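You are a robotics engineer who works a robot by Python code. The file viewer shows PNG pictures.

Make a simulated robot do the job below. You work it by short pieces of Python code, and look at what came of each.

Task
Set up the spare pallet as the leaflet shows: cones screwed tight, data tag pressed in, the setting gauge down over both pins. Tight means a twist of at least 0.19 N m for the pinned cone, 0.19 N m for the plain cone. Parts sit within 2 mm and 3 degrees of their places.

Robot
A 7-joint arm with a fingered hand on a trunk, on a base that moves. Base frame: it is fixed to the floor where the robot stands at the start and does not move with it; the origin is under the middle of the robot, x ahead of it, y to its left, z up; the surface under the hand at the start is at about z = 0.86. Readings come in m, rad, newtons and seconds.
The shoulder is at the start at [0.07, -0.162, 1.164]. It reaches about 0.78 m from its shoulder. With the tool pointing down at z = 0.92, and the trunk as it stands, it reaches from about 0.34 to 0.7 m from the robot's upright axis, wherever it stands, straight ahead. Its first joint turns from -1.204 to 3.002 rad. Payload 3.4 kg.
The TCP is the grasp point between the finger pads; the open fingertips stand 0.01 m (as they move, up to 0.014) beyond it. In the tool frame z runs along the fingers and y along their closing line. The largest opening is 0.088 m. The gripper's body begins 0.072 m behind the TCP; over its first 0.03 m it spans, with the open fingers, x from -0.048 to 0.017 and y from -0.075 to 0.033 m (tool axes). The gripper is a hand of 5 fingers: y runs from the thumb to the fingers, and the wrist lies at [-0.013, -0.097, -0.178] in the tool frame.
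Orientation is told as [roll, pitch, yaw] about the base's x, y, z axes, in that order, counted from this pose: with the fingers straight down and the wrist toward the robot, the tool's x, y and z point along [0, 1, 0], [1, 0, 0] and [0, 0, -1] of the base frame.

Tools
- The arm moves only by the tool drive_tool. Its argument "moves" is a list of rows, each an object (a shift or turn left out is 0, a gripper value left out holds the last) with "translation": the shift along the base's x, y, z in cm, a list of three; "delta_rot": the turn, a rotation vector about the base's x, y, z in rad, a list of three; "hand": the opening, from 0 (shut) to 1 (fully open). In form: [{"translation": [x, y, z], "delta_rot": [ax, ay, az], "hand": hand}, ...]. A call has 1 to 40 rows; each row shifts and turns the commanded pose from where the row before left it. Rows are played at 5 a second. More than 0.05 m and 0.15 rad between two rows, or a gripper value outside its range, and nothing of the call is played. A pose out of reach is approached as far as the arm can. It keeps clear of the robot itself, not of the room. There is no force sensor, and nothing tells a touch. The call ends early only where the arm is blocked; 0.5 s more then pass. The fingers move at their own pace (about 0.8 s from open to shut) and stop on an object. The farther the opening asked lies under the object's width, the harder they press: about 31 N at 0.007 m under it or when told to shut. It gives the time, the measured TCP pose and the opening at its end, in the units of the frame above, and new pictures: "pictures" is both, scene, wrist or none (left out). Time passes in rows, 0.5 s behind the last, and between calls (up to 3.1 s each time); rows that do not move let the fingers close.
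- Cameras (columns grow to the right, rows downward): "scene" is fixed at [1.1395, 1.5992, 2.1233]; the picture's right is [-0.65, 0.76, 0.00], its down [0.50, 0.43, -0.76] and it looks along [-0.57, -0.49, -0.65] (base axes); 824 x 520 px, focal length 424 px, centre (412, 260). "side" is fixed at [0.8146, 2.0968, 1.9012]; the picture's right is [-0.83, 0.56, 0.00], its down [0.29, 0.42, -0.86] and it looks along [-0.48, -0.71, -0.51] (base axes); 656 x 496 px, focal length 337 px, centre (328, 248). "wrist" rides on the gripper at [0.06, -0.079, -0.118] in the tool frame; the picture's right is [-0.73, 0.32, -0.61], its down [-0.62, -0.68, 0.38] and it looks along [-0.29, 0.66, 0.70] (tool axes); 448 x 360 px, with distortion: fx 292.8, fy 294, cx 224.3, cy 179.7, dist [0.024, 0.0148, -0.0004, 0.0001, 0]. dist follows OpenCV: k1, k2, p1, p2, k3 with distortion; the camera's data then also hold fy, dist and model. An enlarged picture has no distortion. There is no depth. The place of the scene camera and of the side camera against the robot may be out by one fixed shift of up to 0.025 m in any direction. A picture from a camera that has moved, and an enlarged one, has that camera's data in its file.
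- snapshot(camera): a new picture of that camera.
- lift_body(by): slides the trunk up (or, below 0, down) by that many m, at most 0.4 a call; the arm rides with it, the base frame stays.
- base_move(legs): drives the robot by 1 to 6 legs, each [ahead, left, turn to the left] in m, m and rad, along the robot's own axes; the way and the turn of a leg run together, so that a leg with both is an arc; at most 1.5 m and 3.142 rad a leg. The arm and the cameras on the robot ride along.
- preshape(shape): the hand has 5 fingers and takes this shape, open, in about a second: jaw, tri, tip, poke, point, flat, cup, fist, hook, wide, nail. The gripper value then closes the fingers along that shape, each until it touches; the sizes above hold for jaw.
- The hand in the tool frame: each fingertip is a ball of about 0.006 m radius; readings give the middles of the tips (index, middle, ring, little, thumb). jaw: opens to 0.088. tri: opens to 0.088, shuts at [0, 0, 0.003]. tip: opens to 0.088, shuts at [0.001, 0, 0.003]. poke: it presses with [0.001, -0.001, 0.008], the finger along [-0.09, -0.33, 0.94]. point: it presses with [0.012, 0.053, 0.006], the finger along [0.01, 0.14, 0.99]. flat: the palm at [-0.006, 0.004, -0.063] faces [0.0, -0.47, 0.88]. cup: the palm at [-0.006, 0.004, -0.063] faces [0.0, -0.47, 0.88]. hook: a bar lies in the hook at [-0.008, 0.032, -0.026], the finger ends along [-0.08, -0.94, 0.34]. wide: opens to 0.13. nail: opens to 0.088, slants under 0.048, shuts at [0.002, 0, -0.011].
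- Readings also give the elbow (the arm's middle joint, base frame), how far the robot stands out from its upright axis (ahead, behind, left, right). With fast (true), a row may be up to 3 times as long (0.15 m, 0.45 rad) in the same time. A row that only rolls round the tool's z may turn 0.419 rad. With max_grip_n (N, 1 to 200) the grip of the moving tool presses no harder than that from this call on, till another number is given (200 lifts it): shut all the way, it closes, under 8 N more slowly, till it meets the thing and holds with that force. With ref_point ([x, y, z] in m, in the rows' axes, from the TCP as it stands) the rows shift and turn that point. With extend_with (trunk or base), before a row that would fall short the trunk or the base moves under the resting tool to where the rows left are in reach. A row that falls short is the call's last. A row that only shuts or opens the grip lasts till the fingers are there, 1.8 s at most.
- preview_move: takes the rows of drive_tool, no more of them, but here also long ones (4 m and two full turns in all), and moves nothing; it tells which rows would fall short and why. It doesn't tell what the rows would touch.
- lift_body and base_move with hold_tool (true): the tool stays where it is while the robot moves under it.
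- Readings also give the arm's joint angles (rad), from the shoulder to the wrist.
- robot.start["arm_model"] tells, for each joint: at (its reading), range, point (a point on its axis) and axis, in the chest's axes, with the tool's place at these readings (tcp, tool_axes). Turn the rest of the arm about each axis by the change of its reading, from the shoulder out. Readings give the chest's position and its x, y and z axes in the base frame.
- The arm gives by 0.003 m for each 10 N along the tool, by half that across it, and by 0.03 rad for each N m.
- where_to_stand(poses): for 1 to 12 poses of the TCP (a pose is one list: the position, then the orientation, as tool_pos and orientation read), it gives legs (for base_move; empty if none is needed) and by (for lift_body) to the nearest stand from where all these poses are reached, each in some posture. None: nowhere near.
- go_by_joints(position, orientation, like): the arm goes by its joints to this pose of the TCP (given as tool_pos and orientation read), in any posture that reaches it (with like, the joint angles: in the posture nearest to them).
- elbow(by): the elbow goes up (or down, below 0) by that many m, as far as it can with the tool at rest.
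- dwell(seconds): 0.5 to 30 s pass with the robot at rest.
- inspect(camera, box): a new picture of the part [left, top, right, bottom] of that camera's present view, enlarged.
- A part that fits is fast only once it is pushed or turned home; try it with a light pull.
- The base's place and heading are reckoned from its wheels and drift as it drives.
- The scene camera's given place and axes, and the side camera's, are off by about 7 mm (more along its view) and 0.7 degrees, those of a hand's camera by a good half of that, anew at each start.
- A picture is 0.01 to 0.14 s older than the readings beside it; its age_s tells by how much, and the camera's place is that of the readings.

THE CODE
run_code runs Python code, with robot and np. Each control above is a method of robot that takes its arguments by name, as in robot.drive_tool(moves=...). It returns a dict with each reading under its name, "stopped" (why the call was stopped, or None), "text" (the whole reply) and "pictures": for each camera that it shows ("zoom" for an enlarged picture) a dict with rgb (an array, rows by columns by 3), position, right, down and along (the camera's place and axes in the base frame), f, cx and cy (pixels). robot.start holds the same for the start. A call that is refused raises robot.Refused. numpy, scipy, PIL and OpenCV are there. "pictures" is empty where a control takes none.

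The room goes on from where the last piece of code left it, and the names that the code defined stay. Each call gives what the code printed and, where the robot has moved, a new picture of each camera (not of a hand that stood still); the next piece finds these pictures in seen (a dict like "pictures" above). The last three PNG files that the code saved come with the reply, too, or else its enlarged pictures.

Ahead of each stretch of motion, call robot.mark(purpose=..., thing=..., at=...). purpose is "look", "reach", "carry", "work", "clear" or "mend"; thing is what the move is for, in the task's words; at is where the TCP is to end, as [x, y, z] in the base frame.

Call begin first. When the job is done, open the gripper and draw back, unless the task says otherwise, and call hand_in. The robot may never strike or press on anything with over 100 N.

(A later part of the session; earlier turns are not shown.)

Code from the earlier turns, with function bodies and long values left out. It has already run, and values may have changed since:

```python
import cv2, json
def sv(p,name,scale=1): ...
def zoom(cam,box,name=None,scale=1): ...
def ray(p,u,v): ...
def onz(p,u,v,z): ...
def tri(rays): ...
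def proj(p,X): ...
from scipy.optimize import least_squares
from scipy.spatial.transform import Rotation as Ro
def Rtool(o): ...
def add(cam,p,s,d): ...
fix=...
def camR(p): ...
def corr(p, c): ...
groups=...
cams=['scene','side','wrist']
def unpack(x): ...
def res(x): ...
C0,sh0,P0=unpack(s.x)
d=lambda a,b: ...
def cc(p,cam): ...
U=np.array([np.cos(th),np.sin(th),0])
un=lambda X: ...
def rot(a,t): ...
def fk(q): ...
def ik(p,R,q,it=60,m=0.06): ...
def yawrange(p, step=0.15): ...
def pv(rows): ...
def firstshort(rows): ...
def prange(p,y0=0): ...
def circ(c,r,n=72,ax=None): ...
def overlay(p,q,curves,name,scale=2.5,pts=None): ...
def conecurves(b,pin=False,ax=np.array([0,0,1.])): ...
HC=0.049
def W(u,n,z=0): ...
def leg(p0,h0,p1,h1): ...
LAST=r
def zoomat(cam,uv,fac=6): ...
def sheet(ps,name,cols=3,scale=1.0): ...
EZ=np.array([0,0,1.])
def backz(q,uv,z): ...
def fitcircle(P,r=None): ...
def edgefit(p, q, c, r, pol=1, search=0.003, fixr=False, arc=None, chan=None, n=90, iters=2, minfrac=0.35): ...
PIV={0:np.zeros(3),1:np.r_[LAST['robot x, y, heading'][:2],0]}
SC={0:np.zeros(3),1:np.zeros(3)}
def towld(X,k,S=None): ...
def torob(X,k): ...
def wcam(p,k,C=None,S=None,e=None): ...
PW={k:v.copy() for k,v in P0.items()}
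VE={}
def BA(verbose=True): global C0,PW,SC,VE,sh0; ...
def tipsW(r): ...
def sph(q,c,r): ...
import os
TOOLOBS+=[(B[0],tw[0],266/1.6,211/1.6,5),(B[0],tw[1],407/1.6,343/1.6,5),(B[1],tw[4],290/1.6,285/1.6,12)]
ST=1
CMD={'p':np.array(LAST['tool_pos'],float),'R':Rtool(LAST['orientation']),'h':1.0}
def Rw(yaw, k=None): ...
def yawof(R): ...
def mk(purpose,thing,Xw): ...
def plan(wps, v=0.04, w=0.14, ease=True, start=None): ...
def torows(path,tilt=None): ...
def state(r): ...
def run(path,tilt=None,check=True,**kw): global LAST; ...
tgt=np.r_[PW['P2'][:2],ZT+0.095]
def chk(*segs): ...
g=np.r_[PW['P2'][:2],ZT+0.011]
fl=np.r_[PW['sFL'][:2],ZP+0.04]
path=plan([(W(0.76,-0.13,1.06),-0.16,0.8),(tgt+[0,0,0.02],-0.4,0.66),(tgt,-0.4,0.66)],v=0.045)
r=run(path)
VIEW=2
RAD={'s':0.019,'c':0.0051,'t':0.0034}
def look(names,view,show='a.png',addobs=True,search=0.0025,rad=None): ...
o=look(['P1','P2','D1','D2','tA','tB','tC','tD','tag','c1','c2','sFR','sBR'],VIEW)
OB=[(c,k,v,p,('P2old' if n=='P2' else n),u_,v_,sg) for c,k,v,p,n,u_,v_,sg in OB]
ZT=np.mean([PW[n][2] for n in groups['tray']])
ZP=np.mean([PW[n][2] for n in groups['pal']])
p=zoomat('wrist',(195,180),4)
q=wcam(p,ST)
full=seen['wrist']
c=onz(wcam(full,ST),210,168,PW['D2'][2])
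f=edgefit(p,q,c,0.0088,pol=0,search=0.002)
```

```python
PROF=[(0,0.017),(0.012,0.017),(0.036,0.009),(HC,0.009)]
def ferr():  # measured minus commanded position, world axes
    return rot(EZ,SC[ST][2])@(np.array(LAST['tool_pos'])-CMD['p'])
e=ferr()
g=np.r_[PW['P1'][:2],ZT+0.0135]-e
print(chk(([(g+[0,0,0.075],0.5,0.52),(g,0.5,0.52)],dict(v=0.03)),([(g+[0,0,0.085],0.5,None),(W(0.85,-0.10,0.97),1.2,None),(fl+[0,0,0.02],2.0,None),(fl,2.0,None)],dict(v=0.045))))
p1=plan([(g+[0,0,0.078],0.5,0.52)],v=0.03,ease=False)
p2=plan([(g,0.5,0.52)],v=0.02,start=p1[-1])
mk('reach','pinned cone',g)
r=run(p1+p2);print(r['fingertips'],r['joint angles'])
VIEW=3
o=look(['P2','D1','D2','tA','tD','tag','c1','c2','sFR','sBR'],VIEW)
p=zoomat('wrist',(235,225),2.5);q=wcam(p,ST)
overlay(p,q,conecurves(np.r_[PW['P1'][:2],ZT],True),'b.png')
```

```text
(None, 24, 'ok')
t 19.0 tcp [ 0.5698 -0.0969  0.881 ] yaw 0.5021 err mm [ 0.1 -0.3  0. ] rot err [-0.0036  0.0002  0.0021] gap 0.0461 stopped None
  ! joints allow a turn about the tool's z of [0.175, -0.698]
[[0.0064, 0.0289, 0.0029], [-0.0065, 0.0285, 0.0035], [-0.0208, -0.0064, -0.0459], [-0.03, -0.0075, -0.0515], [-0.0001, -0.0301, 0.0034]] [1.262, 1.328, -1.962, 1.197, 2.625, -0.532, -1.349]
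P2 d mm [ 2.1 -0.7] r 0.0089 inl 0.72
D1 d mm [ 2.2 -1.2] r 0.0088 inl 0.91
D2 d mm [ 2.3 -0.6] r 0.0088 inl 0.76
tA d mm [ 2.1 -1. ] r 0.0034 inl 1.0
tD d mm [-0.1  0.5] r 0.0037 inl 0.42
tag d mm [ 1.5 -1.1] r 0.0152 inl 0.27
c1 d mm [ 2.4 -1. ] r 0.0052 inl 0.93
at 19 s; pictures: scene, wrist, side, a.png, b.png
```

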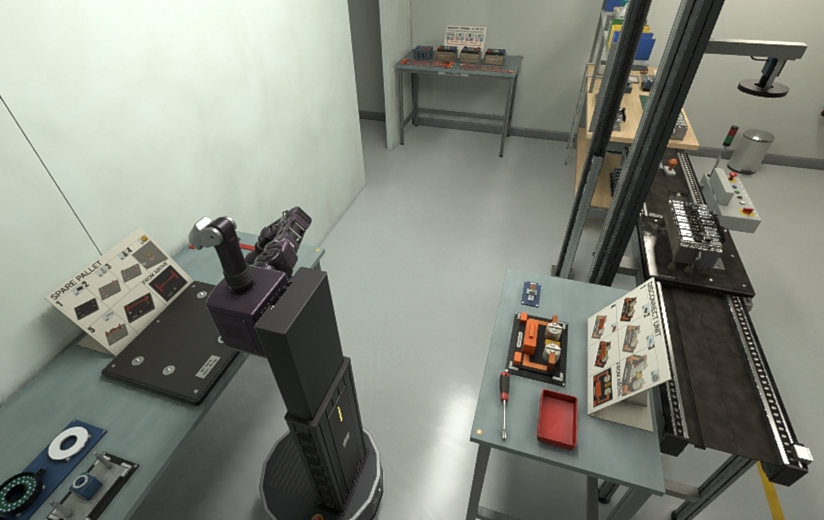

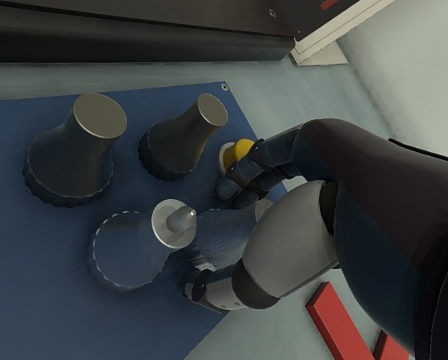

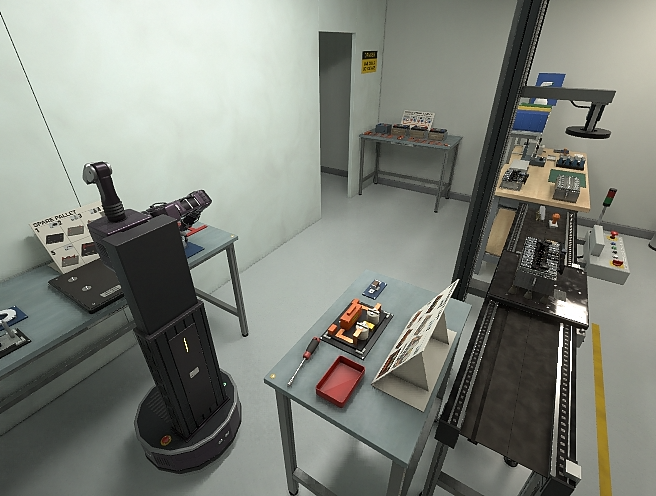

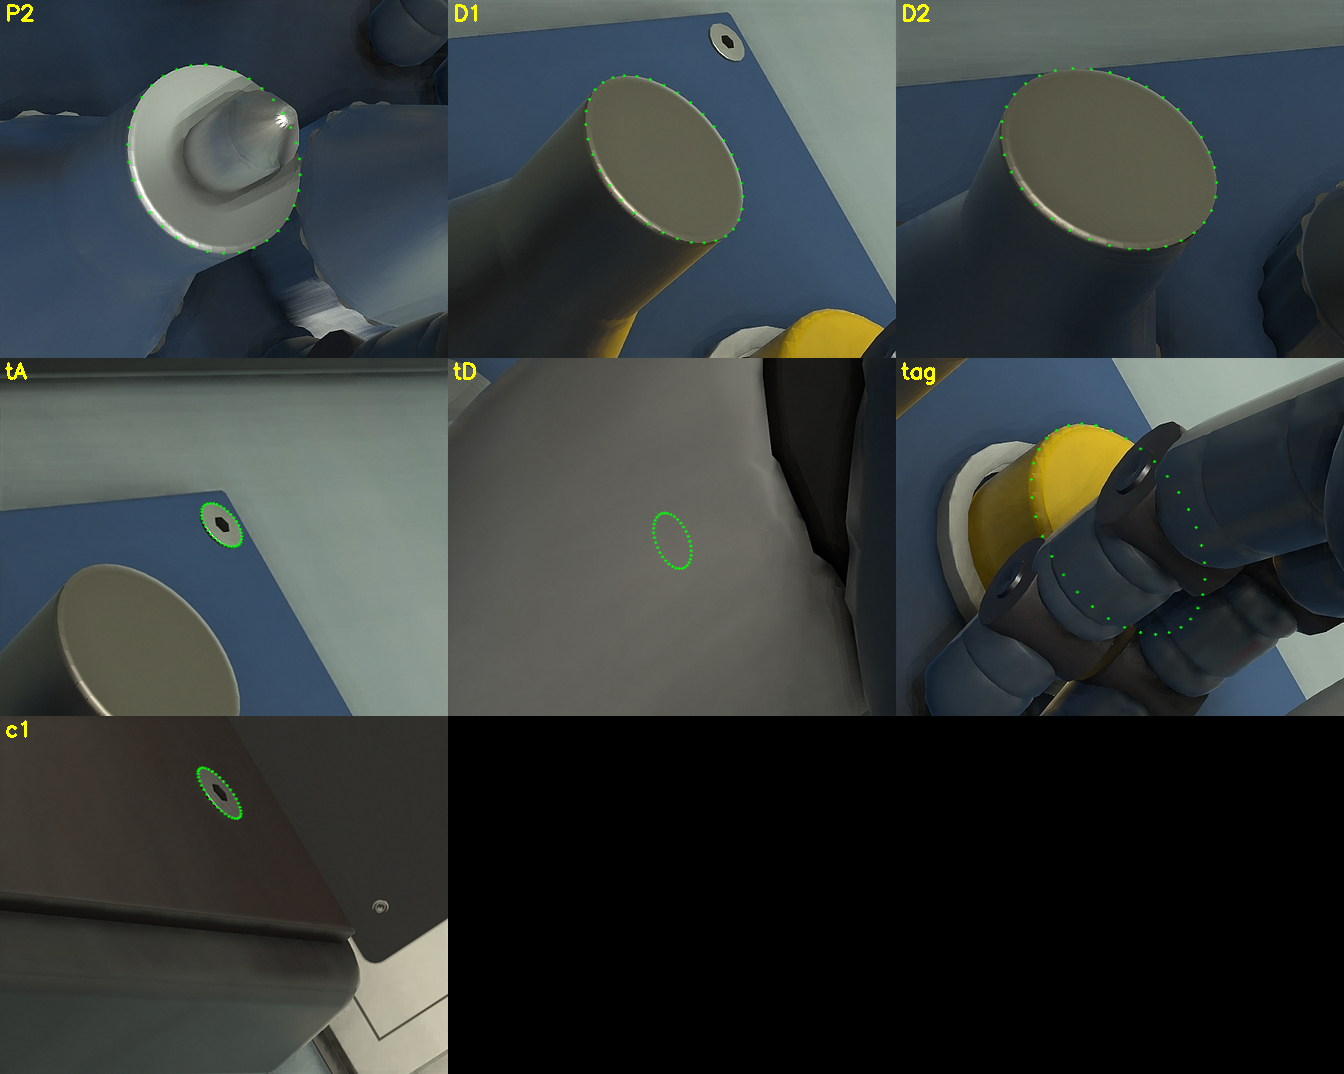

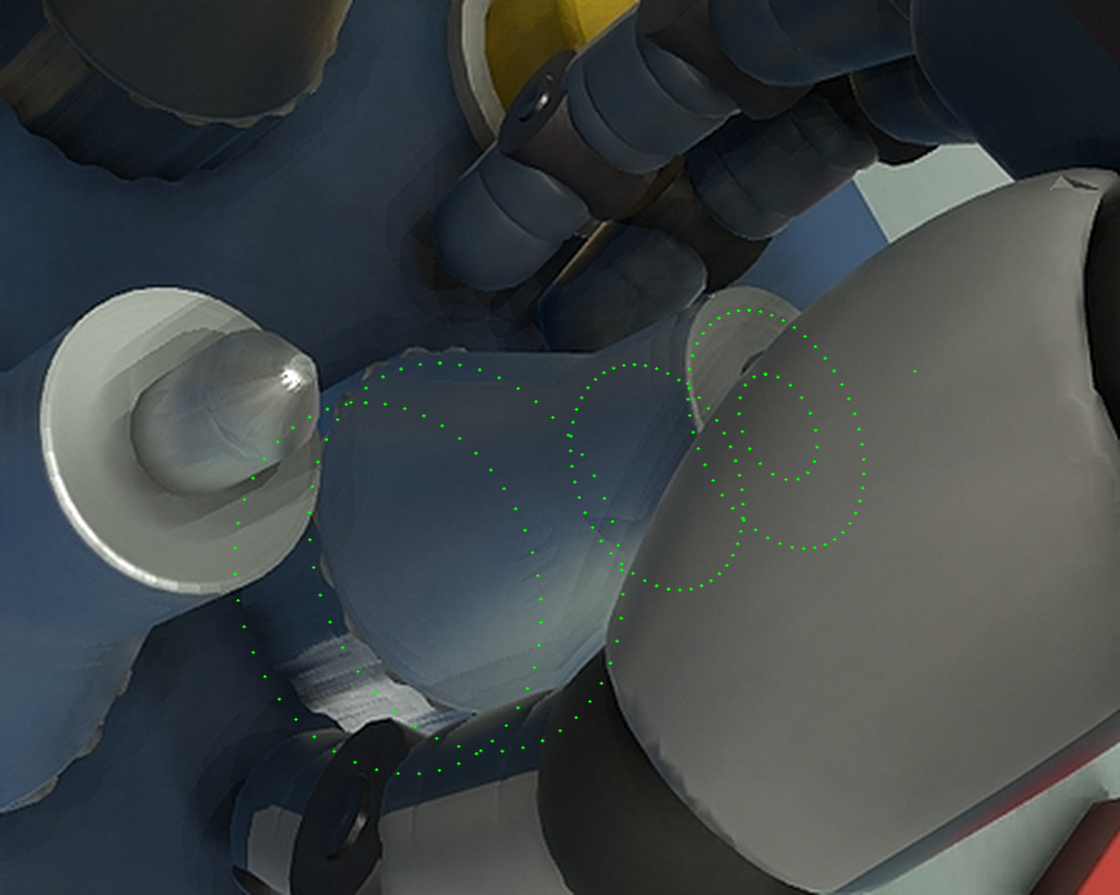

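```python
import inspect as _i
for n in ['D1','D2','tA','c1','P2']: OB.append(o[n])
# P2's observation from the previous view
OB.append(('wrist',1,2,f_p,'P2',*f_uv,0.8)) if False else None
SIGV=[0.0010,0.002]
def BA(verbose=True):
    global C0,sh0,PW,SC,VE,ZT,ZP
    nm=sorted({o[4] for o in OB}-set(fix));ks=[k for k in sorted(SC) if k>0];vs=sorted({o[2] for o in OB if o[0]=='wrist'})
    i1=21;i2=i1+3*len(ks);i3=i2+6*len(vs)
    def unp(x):
        C={c:x[6*i:6*i+6] for i,c in enumerate(cams)};S={0:np.zeros(3)};S.update({k:x[i1+3*i:i1+3*i+3] for i,k in enumerate(ks)})
        E={v:x[i2+6*i:i2+6*i+6] for i,v in enumerate(vs)};P={n:x[i3+3*i:i3+3*i+3] for i,n in enumerate(nm)};P.update(fix)
        return C,x[18:21],S,E,P
    Ms={id(o[3]):camR(o[3]) for o in OB}
    def f(x):
        C,sh,S,E,P=unp(x);r=[];RC={c:Ro.from_rotvec(C[c][3:]).as_matrix() for c in cams};RE={v:Ro.from_rotvec(E[v][3:]).as_matrix() for v in vs};RS={k:rot(EZ,S[k][2]) for k in S}
        for cam,k,v,p,n,u_,v_,sg in OB:
            M=Ms[id(p)];o=p['position']+M@C[cam][:3];M=M@RC[cam]
            if cam=='wrist':
                o=PIV[k]+RS[k]@(o-PIV[k])+np.array([S[k][0],S[k][1],0])+E[v][:3];M=RE[v]@RS[k]@M
            else: o=o+sh
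            c=(P[n]-o)@M;r+=[(p['cx']+p['f']*c[0]/c[2]-u_)/sg,(p['cy']+p['f']*c[1]/c[2]-v_)/sg]
        for p,X,u_,v_,sg in TOOLOBS:
            r+=list((proj(corr(p,C['wrist']),X)[0]-[u_,v_])/sg)
        for c in cams:
            k=0.55 if c=='wrist' else 1
            r+=list(C[c][:3]/(np.array([.005,.005,.009])*k))+list(C[c][3:]/(0.008*k))
        r+=list(sh/0.012)
        for k in ks: r+=list(S[k]/0.05)
        for v in vs: r+=list(E[v][:3]/SIGV[0])+list(E[v][3:]/SIGV[1])
        for g in groups.values():
            z=np.array([P[n][2] for n in g if n in P]); r+=list((z-z.mean())/0.0002)
        return np.array(r)
    x0=np.concatenate([C0[c] for c in cams]+[sh0]+[SC[k] for k in ks]+[VE.get(v,np.zeros(6)) for v in vs]+[PW[n] for n in nm])
    s=least_squares(f,x0,x_scale=0.01,loss='soft_l1',f_scale=2,max_nfev=30)
    C0,sh0,SC,VE,P=unp(s.x);PW.update({k:v.copy() for k,v in P.items()})
    ZT=np.mean([PW[n][2] for n in groups['tray']]);ZP=np.mean([PW[n][2] for n in groups['pal']])
    if verbose:
        print('cost',round(s.cost,1),'n',len(OB),'wrist',C0['wrist'].round(4));print('SC',{k:v.round(4) for k,v in SC.items()})
        print('zs',{g:round(float(np.mean([PW[n][2] for n in l if n in PW])),4) for g,l in groups.items()})
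        for v in vs[-4:]: print('  view',v,(un(VE[v][:3]*1000)).round(1),(VE[v][3:]*1000).round(1))
        for i,o in enumerate(OB):
            if np.abs(s.fun[2*i:2*i+2]).max()>3: print('  out',o[0],o[2],o[4],s.fun[2*i:2*i+2].round(1))
    return s
groups['cone']=['D1','D2','P1','P2old','P2']
s=BA()
def toolW(r,view):
    # true tool pose in world from a view
    p=robot.snapshot(camera='wrist')['pictures']['wrist'];q0=wcam(p,ST);e=VE[view];Re=Ro.from_rotvec(e[3:]).as_matrix()
    X=towld(np.array(r['tool_pos']),ST);Rm=rot(EZ,SC[ST][2])@Rtool(r['orientation'])
    return q0['position']+e[:3]+Re@(X-q0['position']),Re@Rm
X,Rm=toolW(LAST,3);print(un(X),'cone base in tool',((np.r_[PW['P1'][:2],ZT]-X)@Rm*1000).round(1))
q=wcam(p,ST,e=VE[3]);overlay(p,q,conecurves(np.r_[PW['P1'][:2],ZT],True),'b.png')
```

```text
cost 21.5 n 95 wrist [-0.0003 -0.0019 -0.0076  0.0045 -0.0001  0.0023]
SC {0: array([0., 0., 0.]), 1: array([ 0.011 , -0.0055, -0.0168])}
zs {'pal': 0.8893, 'tray': 0.8696, 'g': 0.8689, 'cone': 0.9184}
  view 0 [ 0.3 -0.1  0.1] [ 0.7  0.5 -0.4]
  view 1 [-0.   0.   0.3] [-0.4  0.6 -0.7]
  view 2 [ 0.6 -0.2  0.1] [-0.  -0.8  1.2]
  view 3 [-0.6  0.2 -0.2] [-0.9 -0.8 -0.3]
[ 0.568  -0.0971  0.8809] cone base in tool [ 0.7  0.2 11.3]
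at 19 s; pictures: b.png
```

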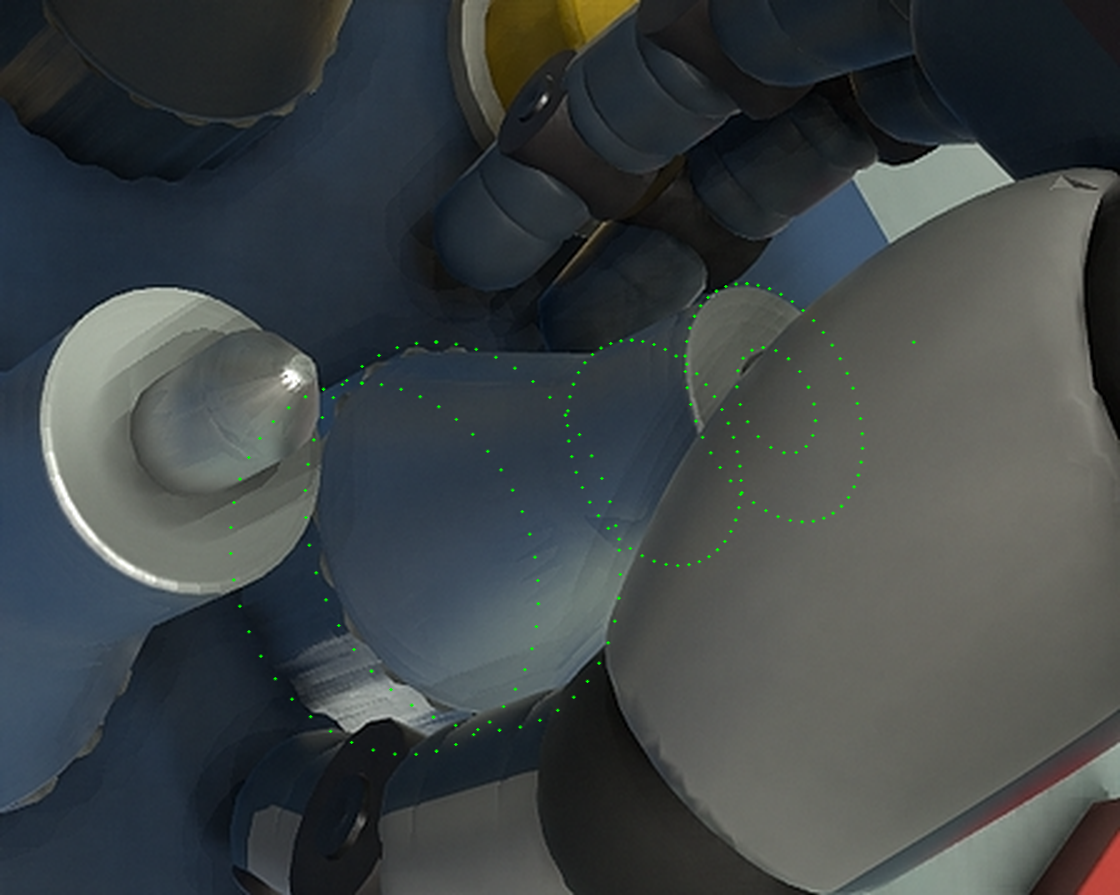

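```python
def hold(h,n=1): return [(CMD['p'].copy(),CMD['yaw'],h)]*n
r=run(hold(0.0),max_grip_n=20);print(r['fingertips'])
p=zoomat('wrist',(235,225),2.5);q=wcam(p,ST,e=VE[3]);overlay(p,q,conecurves(np.r_[PW['P1'][:2],ZT],True),'b.png')
gw=towld(CMD['p'],ST)
def strokerange(pre,y0,sg=-1,n=20,step=0.3):
    st=None;full=[]
    for wps,kw in pre:
        p=plan(wps,start=st,ease=False,**kw);full+=p;st=p[-1]
    while len(full)>40-n: full=full[::-1][::2][::-1]
    m=len(full);X,y,h=full[-1] if full else (CMD['p'],CMD['yaw'],CMD['h'])
    full+=[(X,y+sg*step*(i+1),h) for i in range(n)]
    k,t=firstshort(torows(full)[0])
    if k is None: return y+sg*step*n,t[:60]
    if k<=m: return 'pre fails',k,t[:150]
    return round(y+sg*step*(k-m-1),2),t[t.find('('):][:70]
fl=np.r_[PW['sFL'][:2],ZP+0.013]
for y0 in (1.8,2.2,2.6,2.9):
    print(y0,strokerange([([(gw+[0,0,0.08],0.5,None),(W(0.85,-0.11,0.975),0.5+(y0-0.5)*0.45,None),(fl+[0,0,0.04],y0,None),(fl,y0,None)],dict(v=0.045))],y0,n=16))
```

```text
t 20.3 tcp [ 0.5684 -0.0969  0.8806] yaw 0.5019 err mm [ 0.  -0.1 -0.4] rot err [-0.002  -0.001   0.0019] gap 0.0254 stopped None
  ! joints allow a turn about the tool's z of [0.175, -0.698]
[[0.0077, 0.0159, 0.0026], [-0.0066, 0.0181, 0.0035], [-0.0209, -0.0069, -0.0477], [-0.0291, -0.0068, -0.0527], [-0.0002, -0.0199, 0.0023]]
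1.8 (np.float64(-1.2), '(row 26: joint 2, 6 at its end (1 is at the shoulder); short by 0.002 ')
2.2 (np.float64(-1.4), '(row 29: joint 2, 6 at its end (1 is at the shoulder); short by 0.002 ')
2.6 (np.float64(-1.3), '(row 32: joint 2, 6 at its end (1 is at the shoulder); short by 0.002 ')
2.9 (np.float64(1.4), '(row 26: joint 3, 5 at its end (1 is at the shoulder); short by 0.002 ')
at 20 s; pictures: scene, wrist, side, b.png
```

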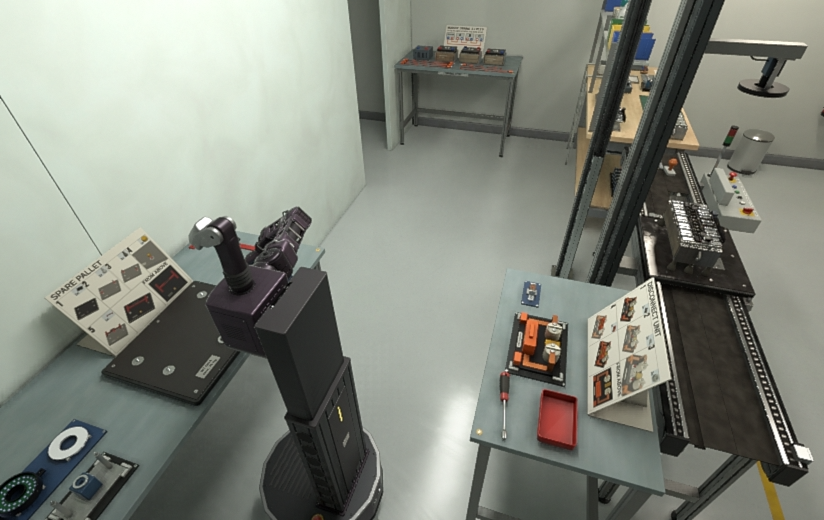

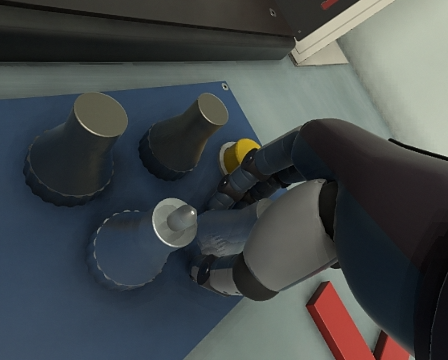

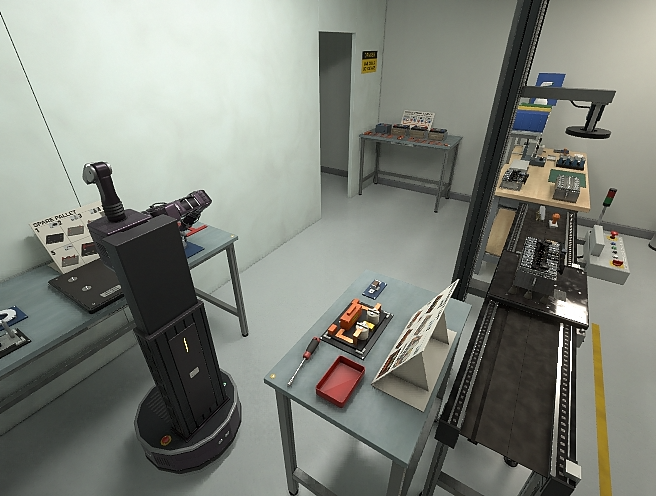

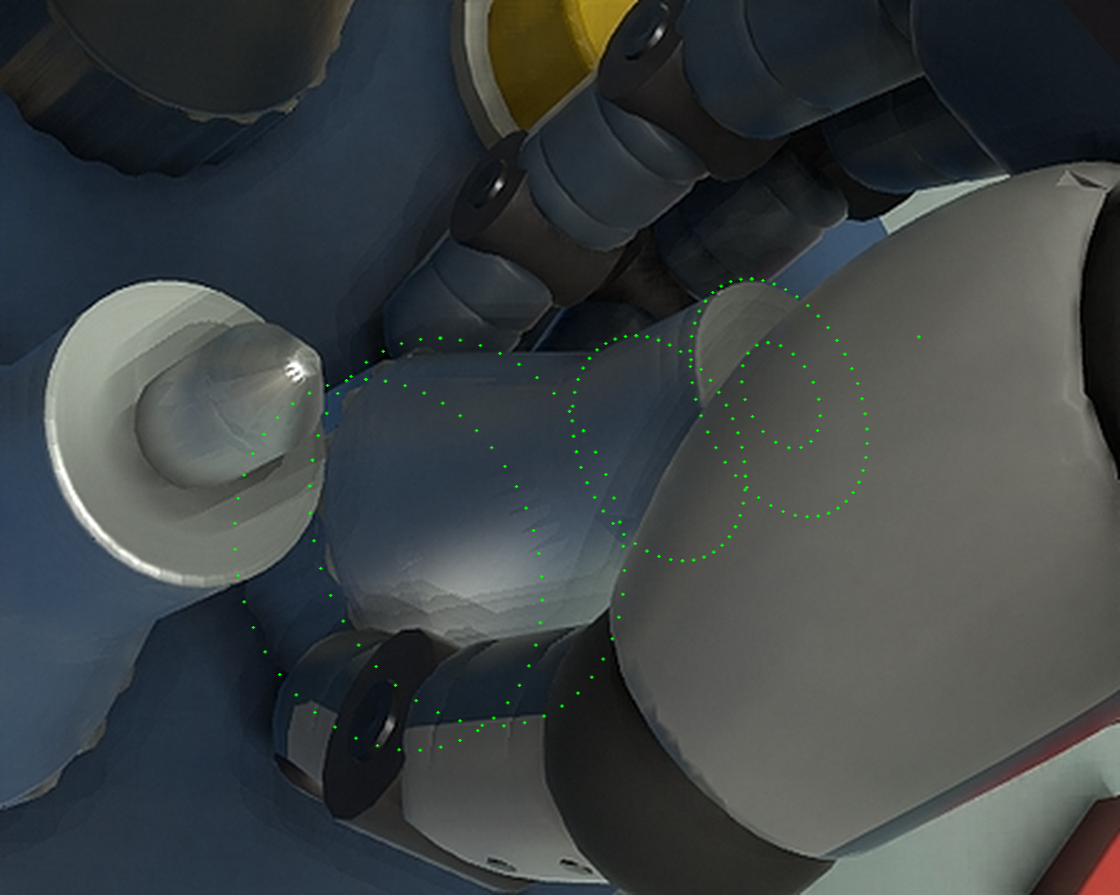

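```python
y0=2.2
p1=plan([(gw+[0,0,0.06],0.5,None)],v=0.02,ease=False)
p2=plan([(gw+[0,0,0.085]+0.02*U,0.55,None),(W(0.85,-0.11,0.975),1.25,None),(fl+[0,0,0.045],y0,None),(fl+[0,0,0.028],y0,None)],v=0.04,start=p1[-1])
mk('carry','pinned cone',fl)
r=run(p1+p2);print(r['fingertips'],r['joint angles'])
VIEW=4
o=look(['sFL','sBL','c3','c4','c5','ring','c2','sFR'],VIEW)
p=zoomat('wrist',(225,225),2.2);sv(p,'b.png',2.5)
```

```text
t 24.9 tcp [ 1.1096 -0.0938  0.9315] yaw 2.2009 err mm [1.9 1.2 1.2] rot err [ 0.0047 -0.0038  0.0009] gap 0.0208 stopped None
  ! joints allow a turn about the tool's z of [0.698, -0.873]
[[0.0081, 0.0153, 0.0031], [-0.009, 0.0169, 0.0027], [-0.0208, -0.0039, -0.0547], [-0.031, -0.004, -0.0598], [0.0006, -0.0186, 0.0023]] [1.361, 0.239, -1.765, 1.299, 2.1, -1.059, -1.368]
sFL d mm [-0.8  2.9] r 0.0187 inl 0.69
c3 d mm [-0.9  2.3] r 0.0051 inl 1.0
at 25 s; pictures: scene, wrist, side, a.png, b.png
```

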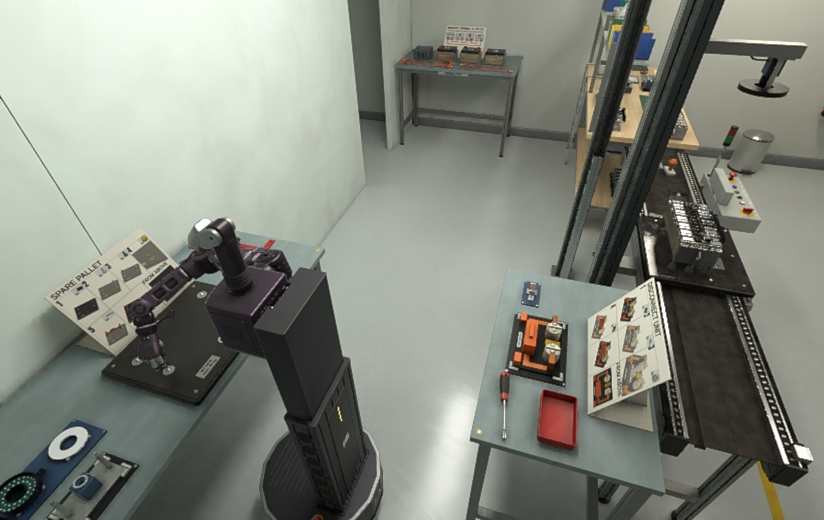

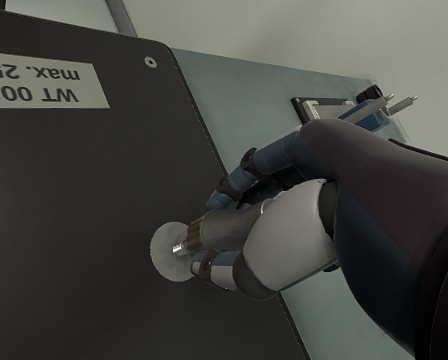

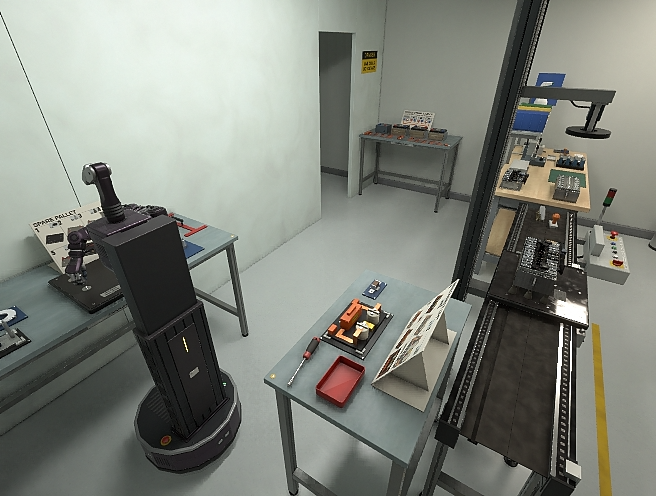

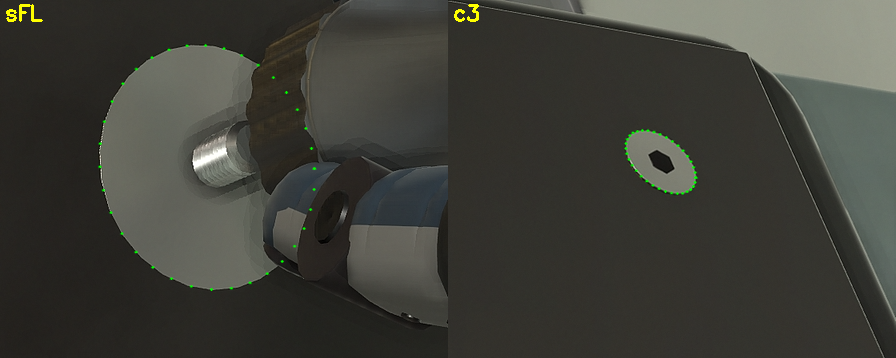

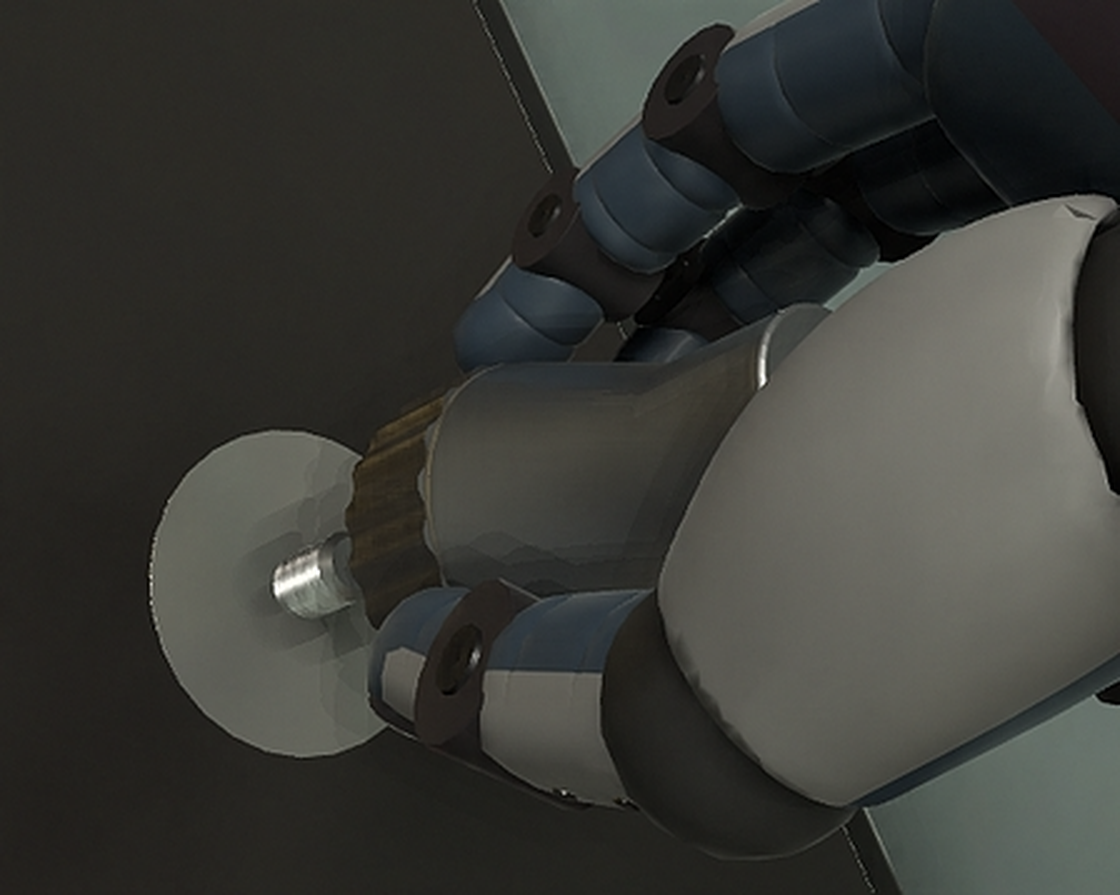

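```python
for n in o: OB.append(o[n])
s=BA()
def toolcam(p,r):
    # camera expressed in tool frame
    q=corr(p,C0['wrist']);Rm=Rtool(r['orientation']);t=np.array(r['tool_pos'])
    q['position']=Rm.T@(q['position']-t)
    for a in ('right','down','along'): q[a]=Rm.T@q[a]
    return q
X,Rm=toolW(LAST,4);print('stud base in tool',((PW['sFL']-X)@Rm*1000).round(1),'up in tool',(EZ@Rm).round(4))
PROF=[(0,0.0165),(0.012,0.0155),(0.036,0.0088),(HC,0.0088)]
def conetool(b,tx=0,ty=0):
    ax=np.array([tx,ty,-1.]);ax/=np.linalg.norm(ax)
    return [circ(np.zeros(3),r,72)@Ro.align_vectors([-ax],[EZ])[0].as_matrix().T+b+ax*h for h,r in PROF]
pc=zoomat('wrist',(228,232),3.6);qt=toolcam(pc,LAST);print(qt['position'])
overlay(pc,qt,conetool(np.array([0.0007,0.0002,0.011])),'a.png',3)
ps=o['sFL'][3];q=wcam(ps,ST,e=VE[4])
overlay(ps,q,[circ(PW['sFL']+[0,0,h],0.004,30) for h in (0,0.010)]+[circ(PW['sFL'],0.0188)],'b.png',2.5)
# a cone standing on the tray, for the sizes
pd=[x for x in OB if x[2]==2 and x[4]=='P1'][0][3];overlay(pd,wcam(pd,1,e=VE[2]),conecurves(np.r_[PW['P1'][:2],ZT],True),'c.png',2.5)
```

```text
cost 22.5 n 97 wrist [-0.0001 -0.0017 -0.0077  0.0052 -0.0009  0.0007]
SC {0: array([0., 0., 0.]), 1: array([ 0.0112, -0.0059, -0.0176])}
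zs {'pal': 0.8894, 'tray': 0.8697, 'g': 0.8691, 'cone': 0.9186}
  view 1 [-0.1  0.4  0.1] [ 0.3  1.1 -0.5]
  view 2 [ 0.4 -0.1  0.1] [-0.3 -0.6  1.2]
  view 3 [-0.5  0.4 -0.2] [-0.9 -1.  -0.1]
  view 4 [ 0.2 -0.6  0.2] [-0.2 -0.4 -0.3]
stud base in tool [ 2.7 -1.5 42.3] up in tool [-0.0015  0.006  -1.    ]
[ 0.06215742 -0.08473919 -0.12268687]
at 25 s; pictures: a.png, b.png, c.png
```

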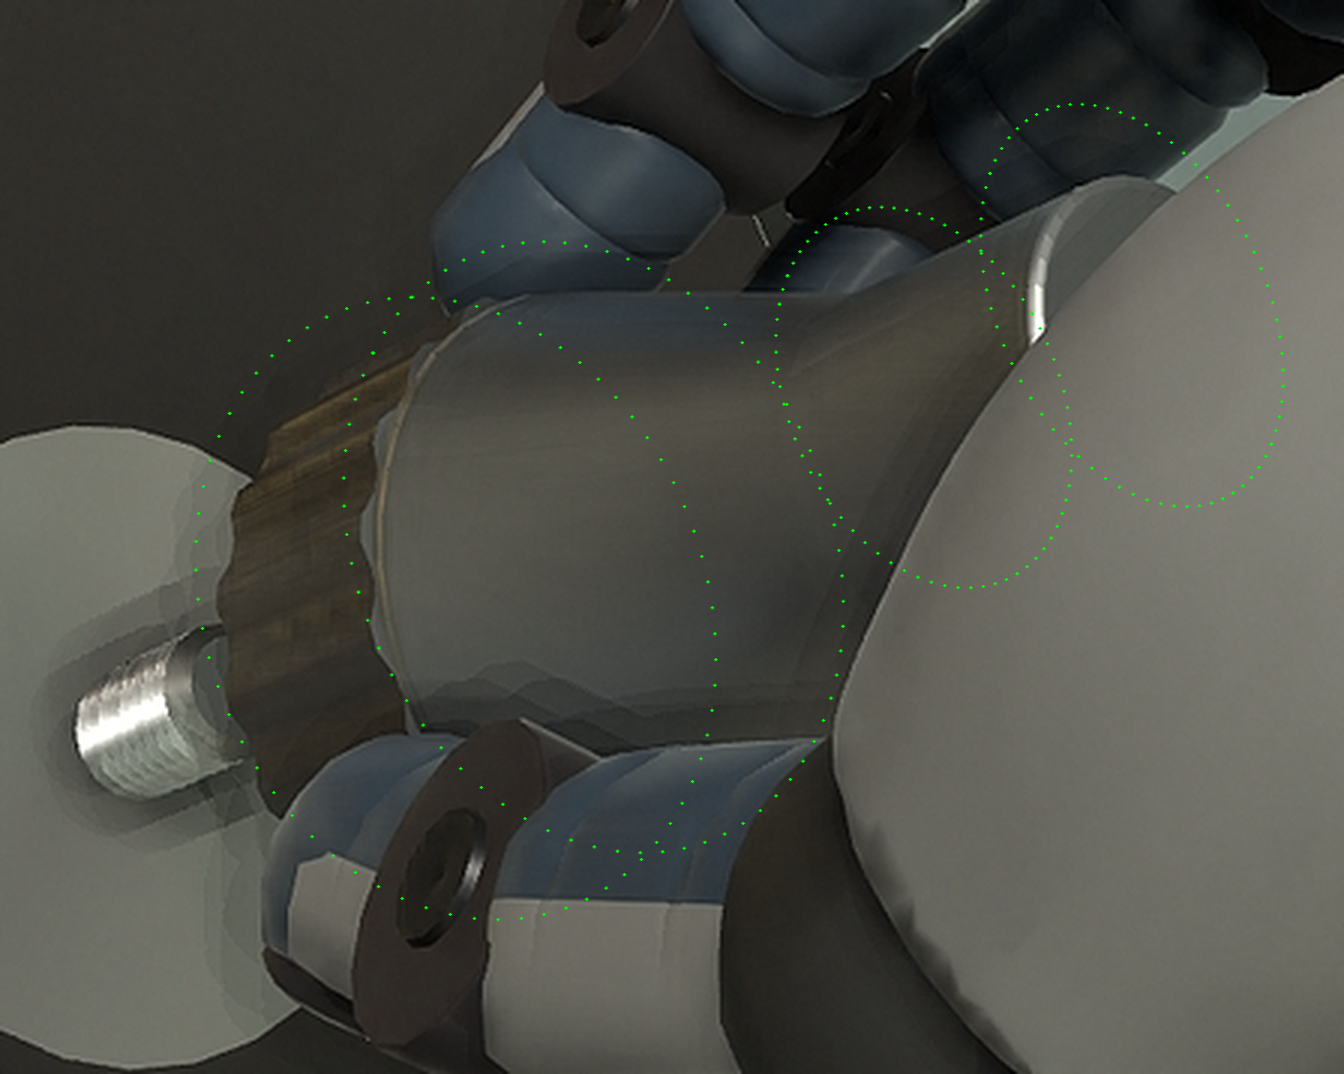

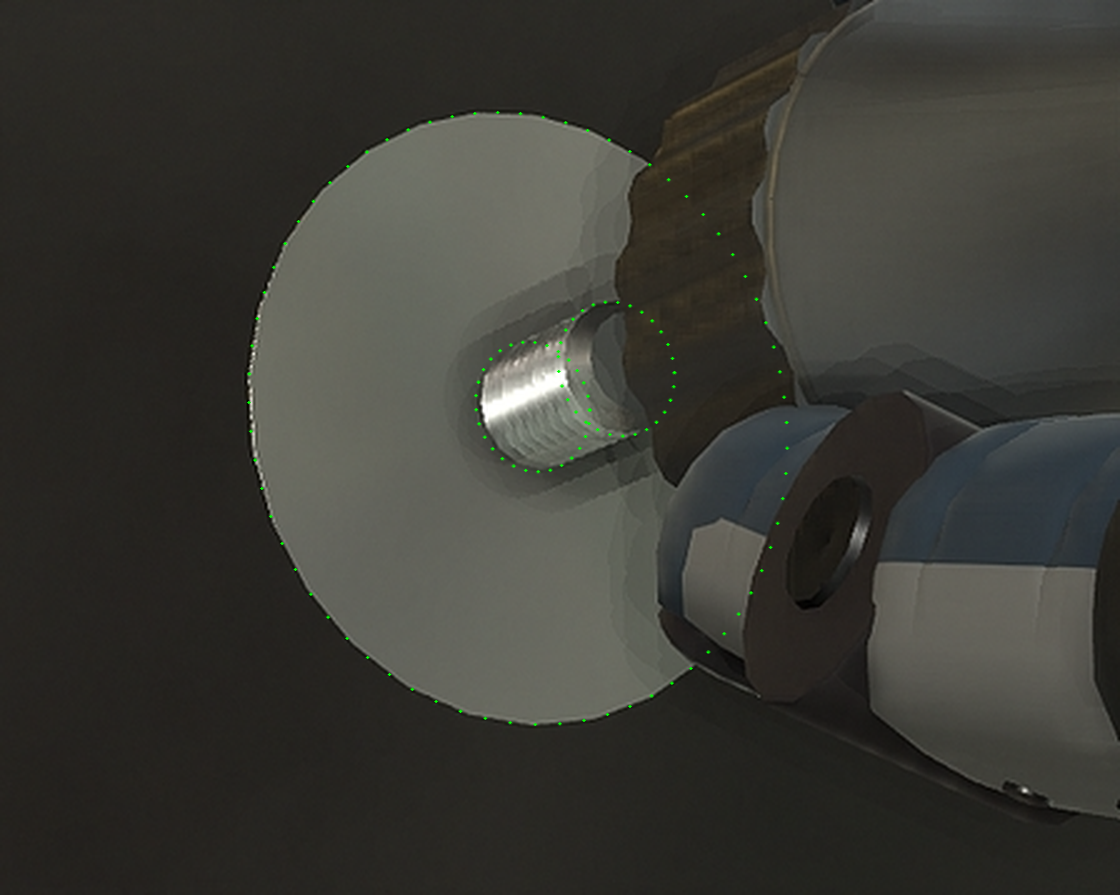

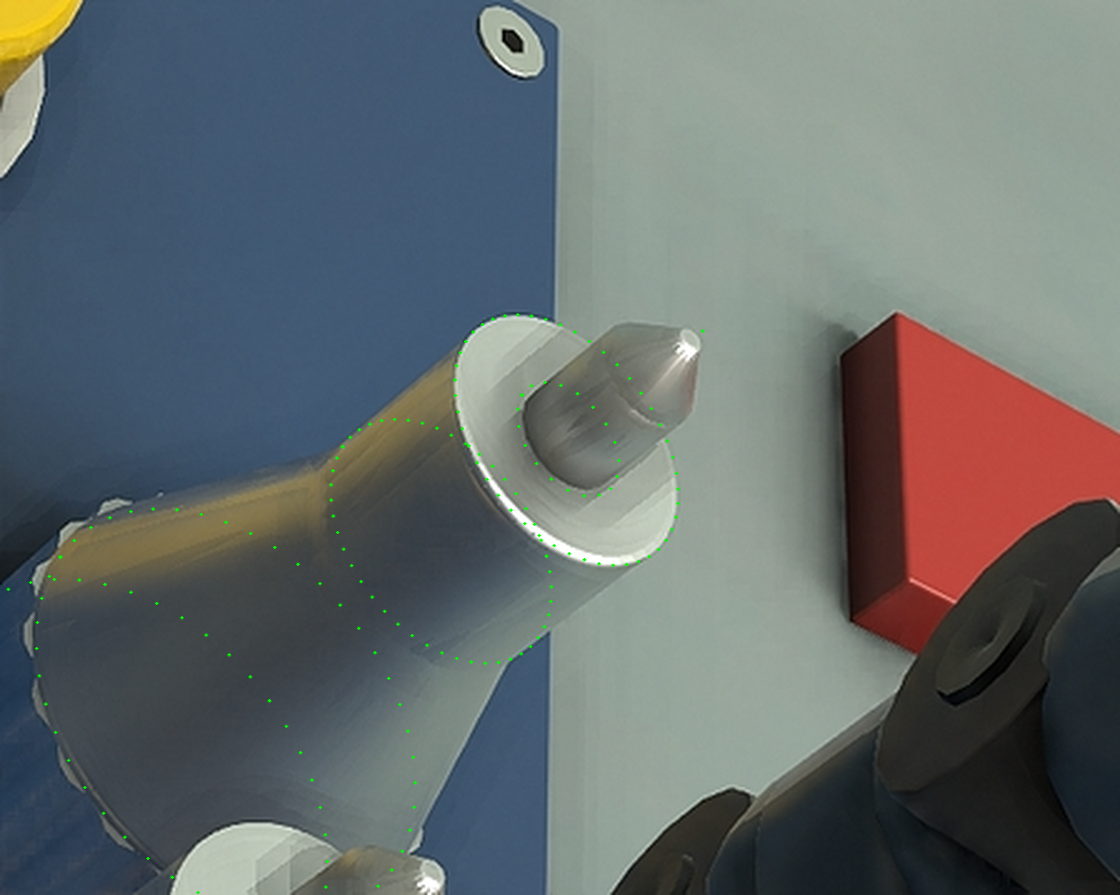

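```python
def conefit(qt,pts,sc,x0=(0,0,0.011,0,0),up=np.array([0,0,-1.]),prior=None,verbose=True):
    # pts: dict of 'bot','mid','top','slope','neck' -> displayed pixels
    CIR={'bot':(0,0.0165),'ktop':(0.012,0.0165),'mid':(0.012,0.0155),'top':(HC,0.0088)}
    SEG={'slope':(0.012,0.0155,0.035,0.0088),'neck':(0.035,0.0088,HC,0.0088)}
    rays={k:[ray(qt,(u+.5)/sc-.5,(v+.5)/sc-.5) for u,v in l] for k,l in pts.items()}
    def f(x):
        b=x[:3];ax=up+np.array([x[3],x[4],0]);ax/=np.linalg.norm(ax);r=[]
        for k,l in rays.items():
            for o,d in l:
                if k in CIR:
                    h,rr=CIR[k];c=b+ax*h;P=o+d*((c-o)@ax)/(d@ax);r.append((np.linalg.norm(P-c)-rr)/(0.0003 if k in('bot','ktop') else 0.00012))
                else:
                    h0,r0,h1,r1=SEG[k];hs=np.linspace(h0-0.004,h1+0.004,80);C=b+np.outer(hs,ax);P=o+np.outer(((C-o)@ax)/(d@ax),d)
                    r.append((np.linalg.norm(P-C,axis=1)-(r0+(r1-r0)*(hs-h0)/(h1-h0))).min()/0.00012)
        if prior: r+=list((x-np.array(prior[0]))/np.array(prior[1]))
        return np.array(r)
    s=least_squares(f,np.array(x0,float),x_scale=[.001]*3+[.02]*2,loss='soft_l1')
    if verbose: print('cone',(s.x[:3]*1000).round(2),'tilt',s.x[3:].round(4),'rms',np.sqrt((s.fun**2).mean()).round(2),'sd',(np.sqrt(np.diag(np.linalg.pinv(s.jac.T@s.jac)))*1000).round(2))
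    return s.x
pts=dict(mid=[(500,303),(460,325),(430,352),(405,405),(388,465),(381,530),(384,590),(395,650),(412,700)],top=[(1170,190),(1130,176),(1100,180),(1070,198),(1045,230),(1030,280),(1028,335)],slope=[(570,292),(700,292),(810,293)],neck=[(880,277),(970,240),(1050,203)],bot=[(270,435),(233,505),(217,600),(228,700),(258,775)])
x=conefit(qt,pts,3)
x2=conefit(qt,pts,3,prior=([0,0,0.011,0,0],[1,1,0.0005,1,1]))
overlay(pc,qt,conetool(x[:3],x[3],x[4]),'a.png',3)
psc=zoom('scene',[135,335,195,385],'b.png',1.4)
```

```text
cone [-2.190e+00  1.000e-02  1.305e+01] tilt [-0.0332  0.0102] rms 1.47 sd [0.17 0.35 0.67 6.38 8.34]
cone [-2.04 -0.35 12.28] tilt [-0.0267  0.0022] rms 1.48 sd [0.17 0.34 0.65 5.97 8.24]
at 25 s; pictures: a.png, b.png
```

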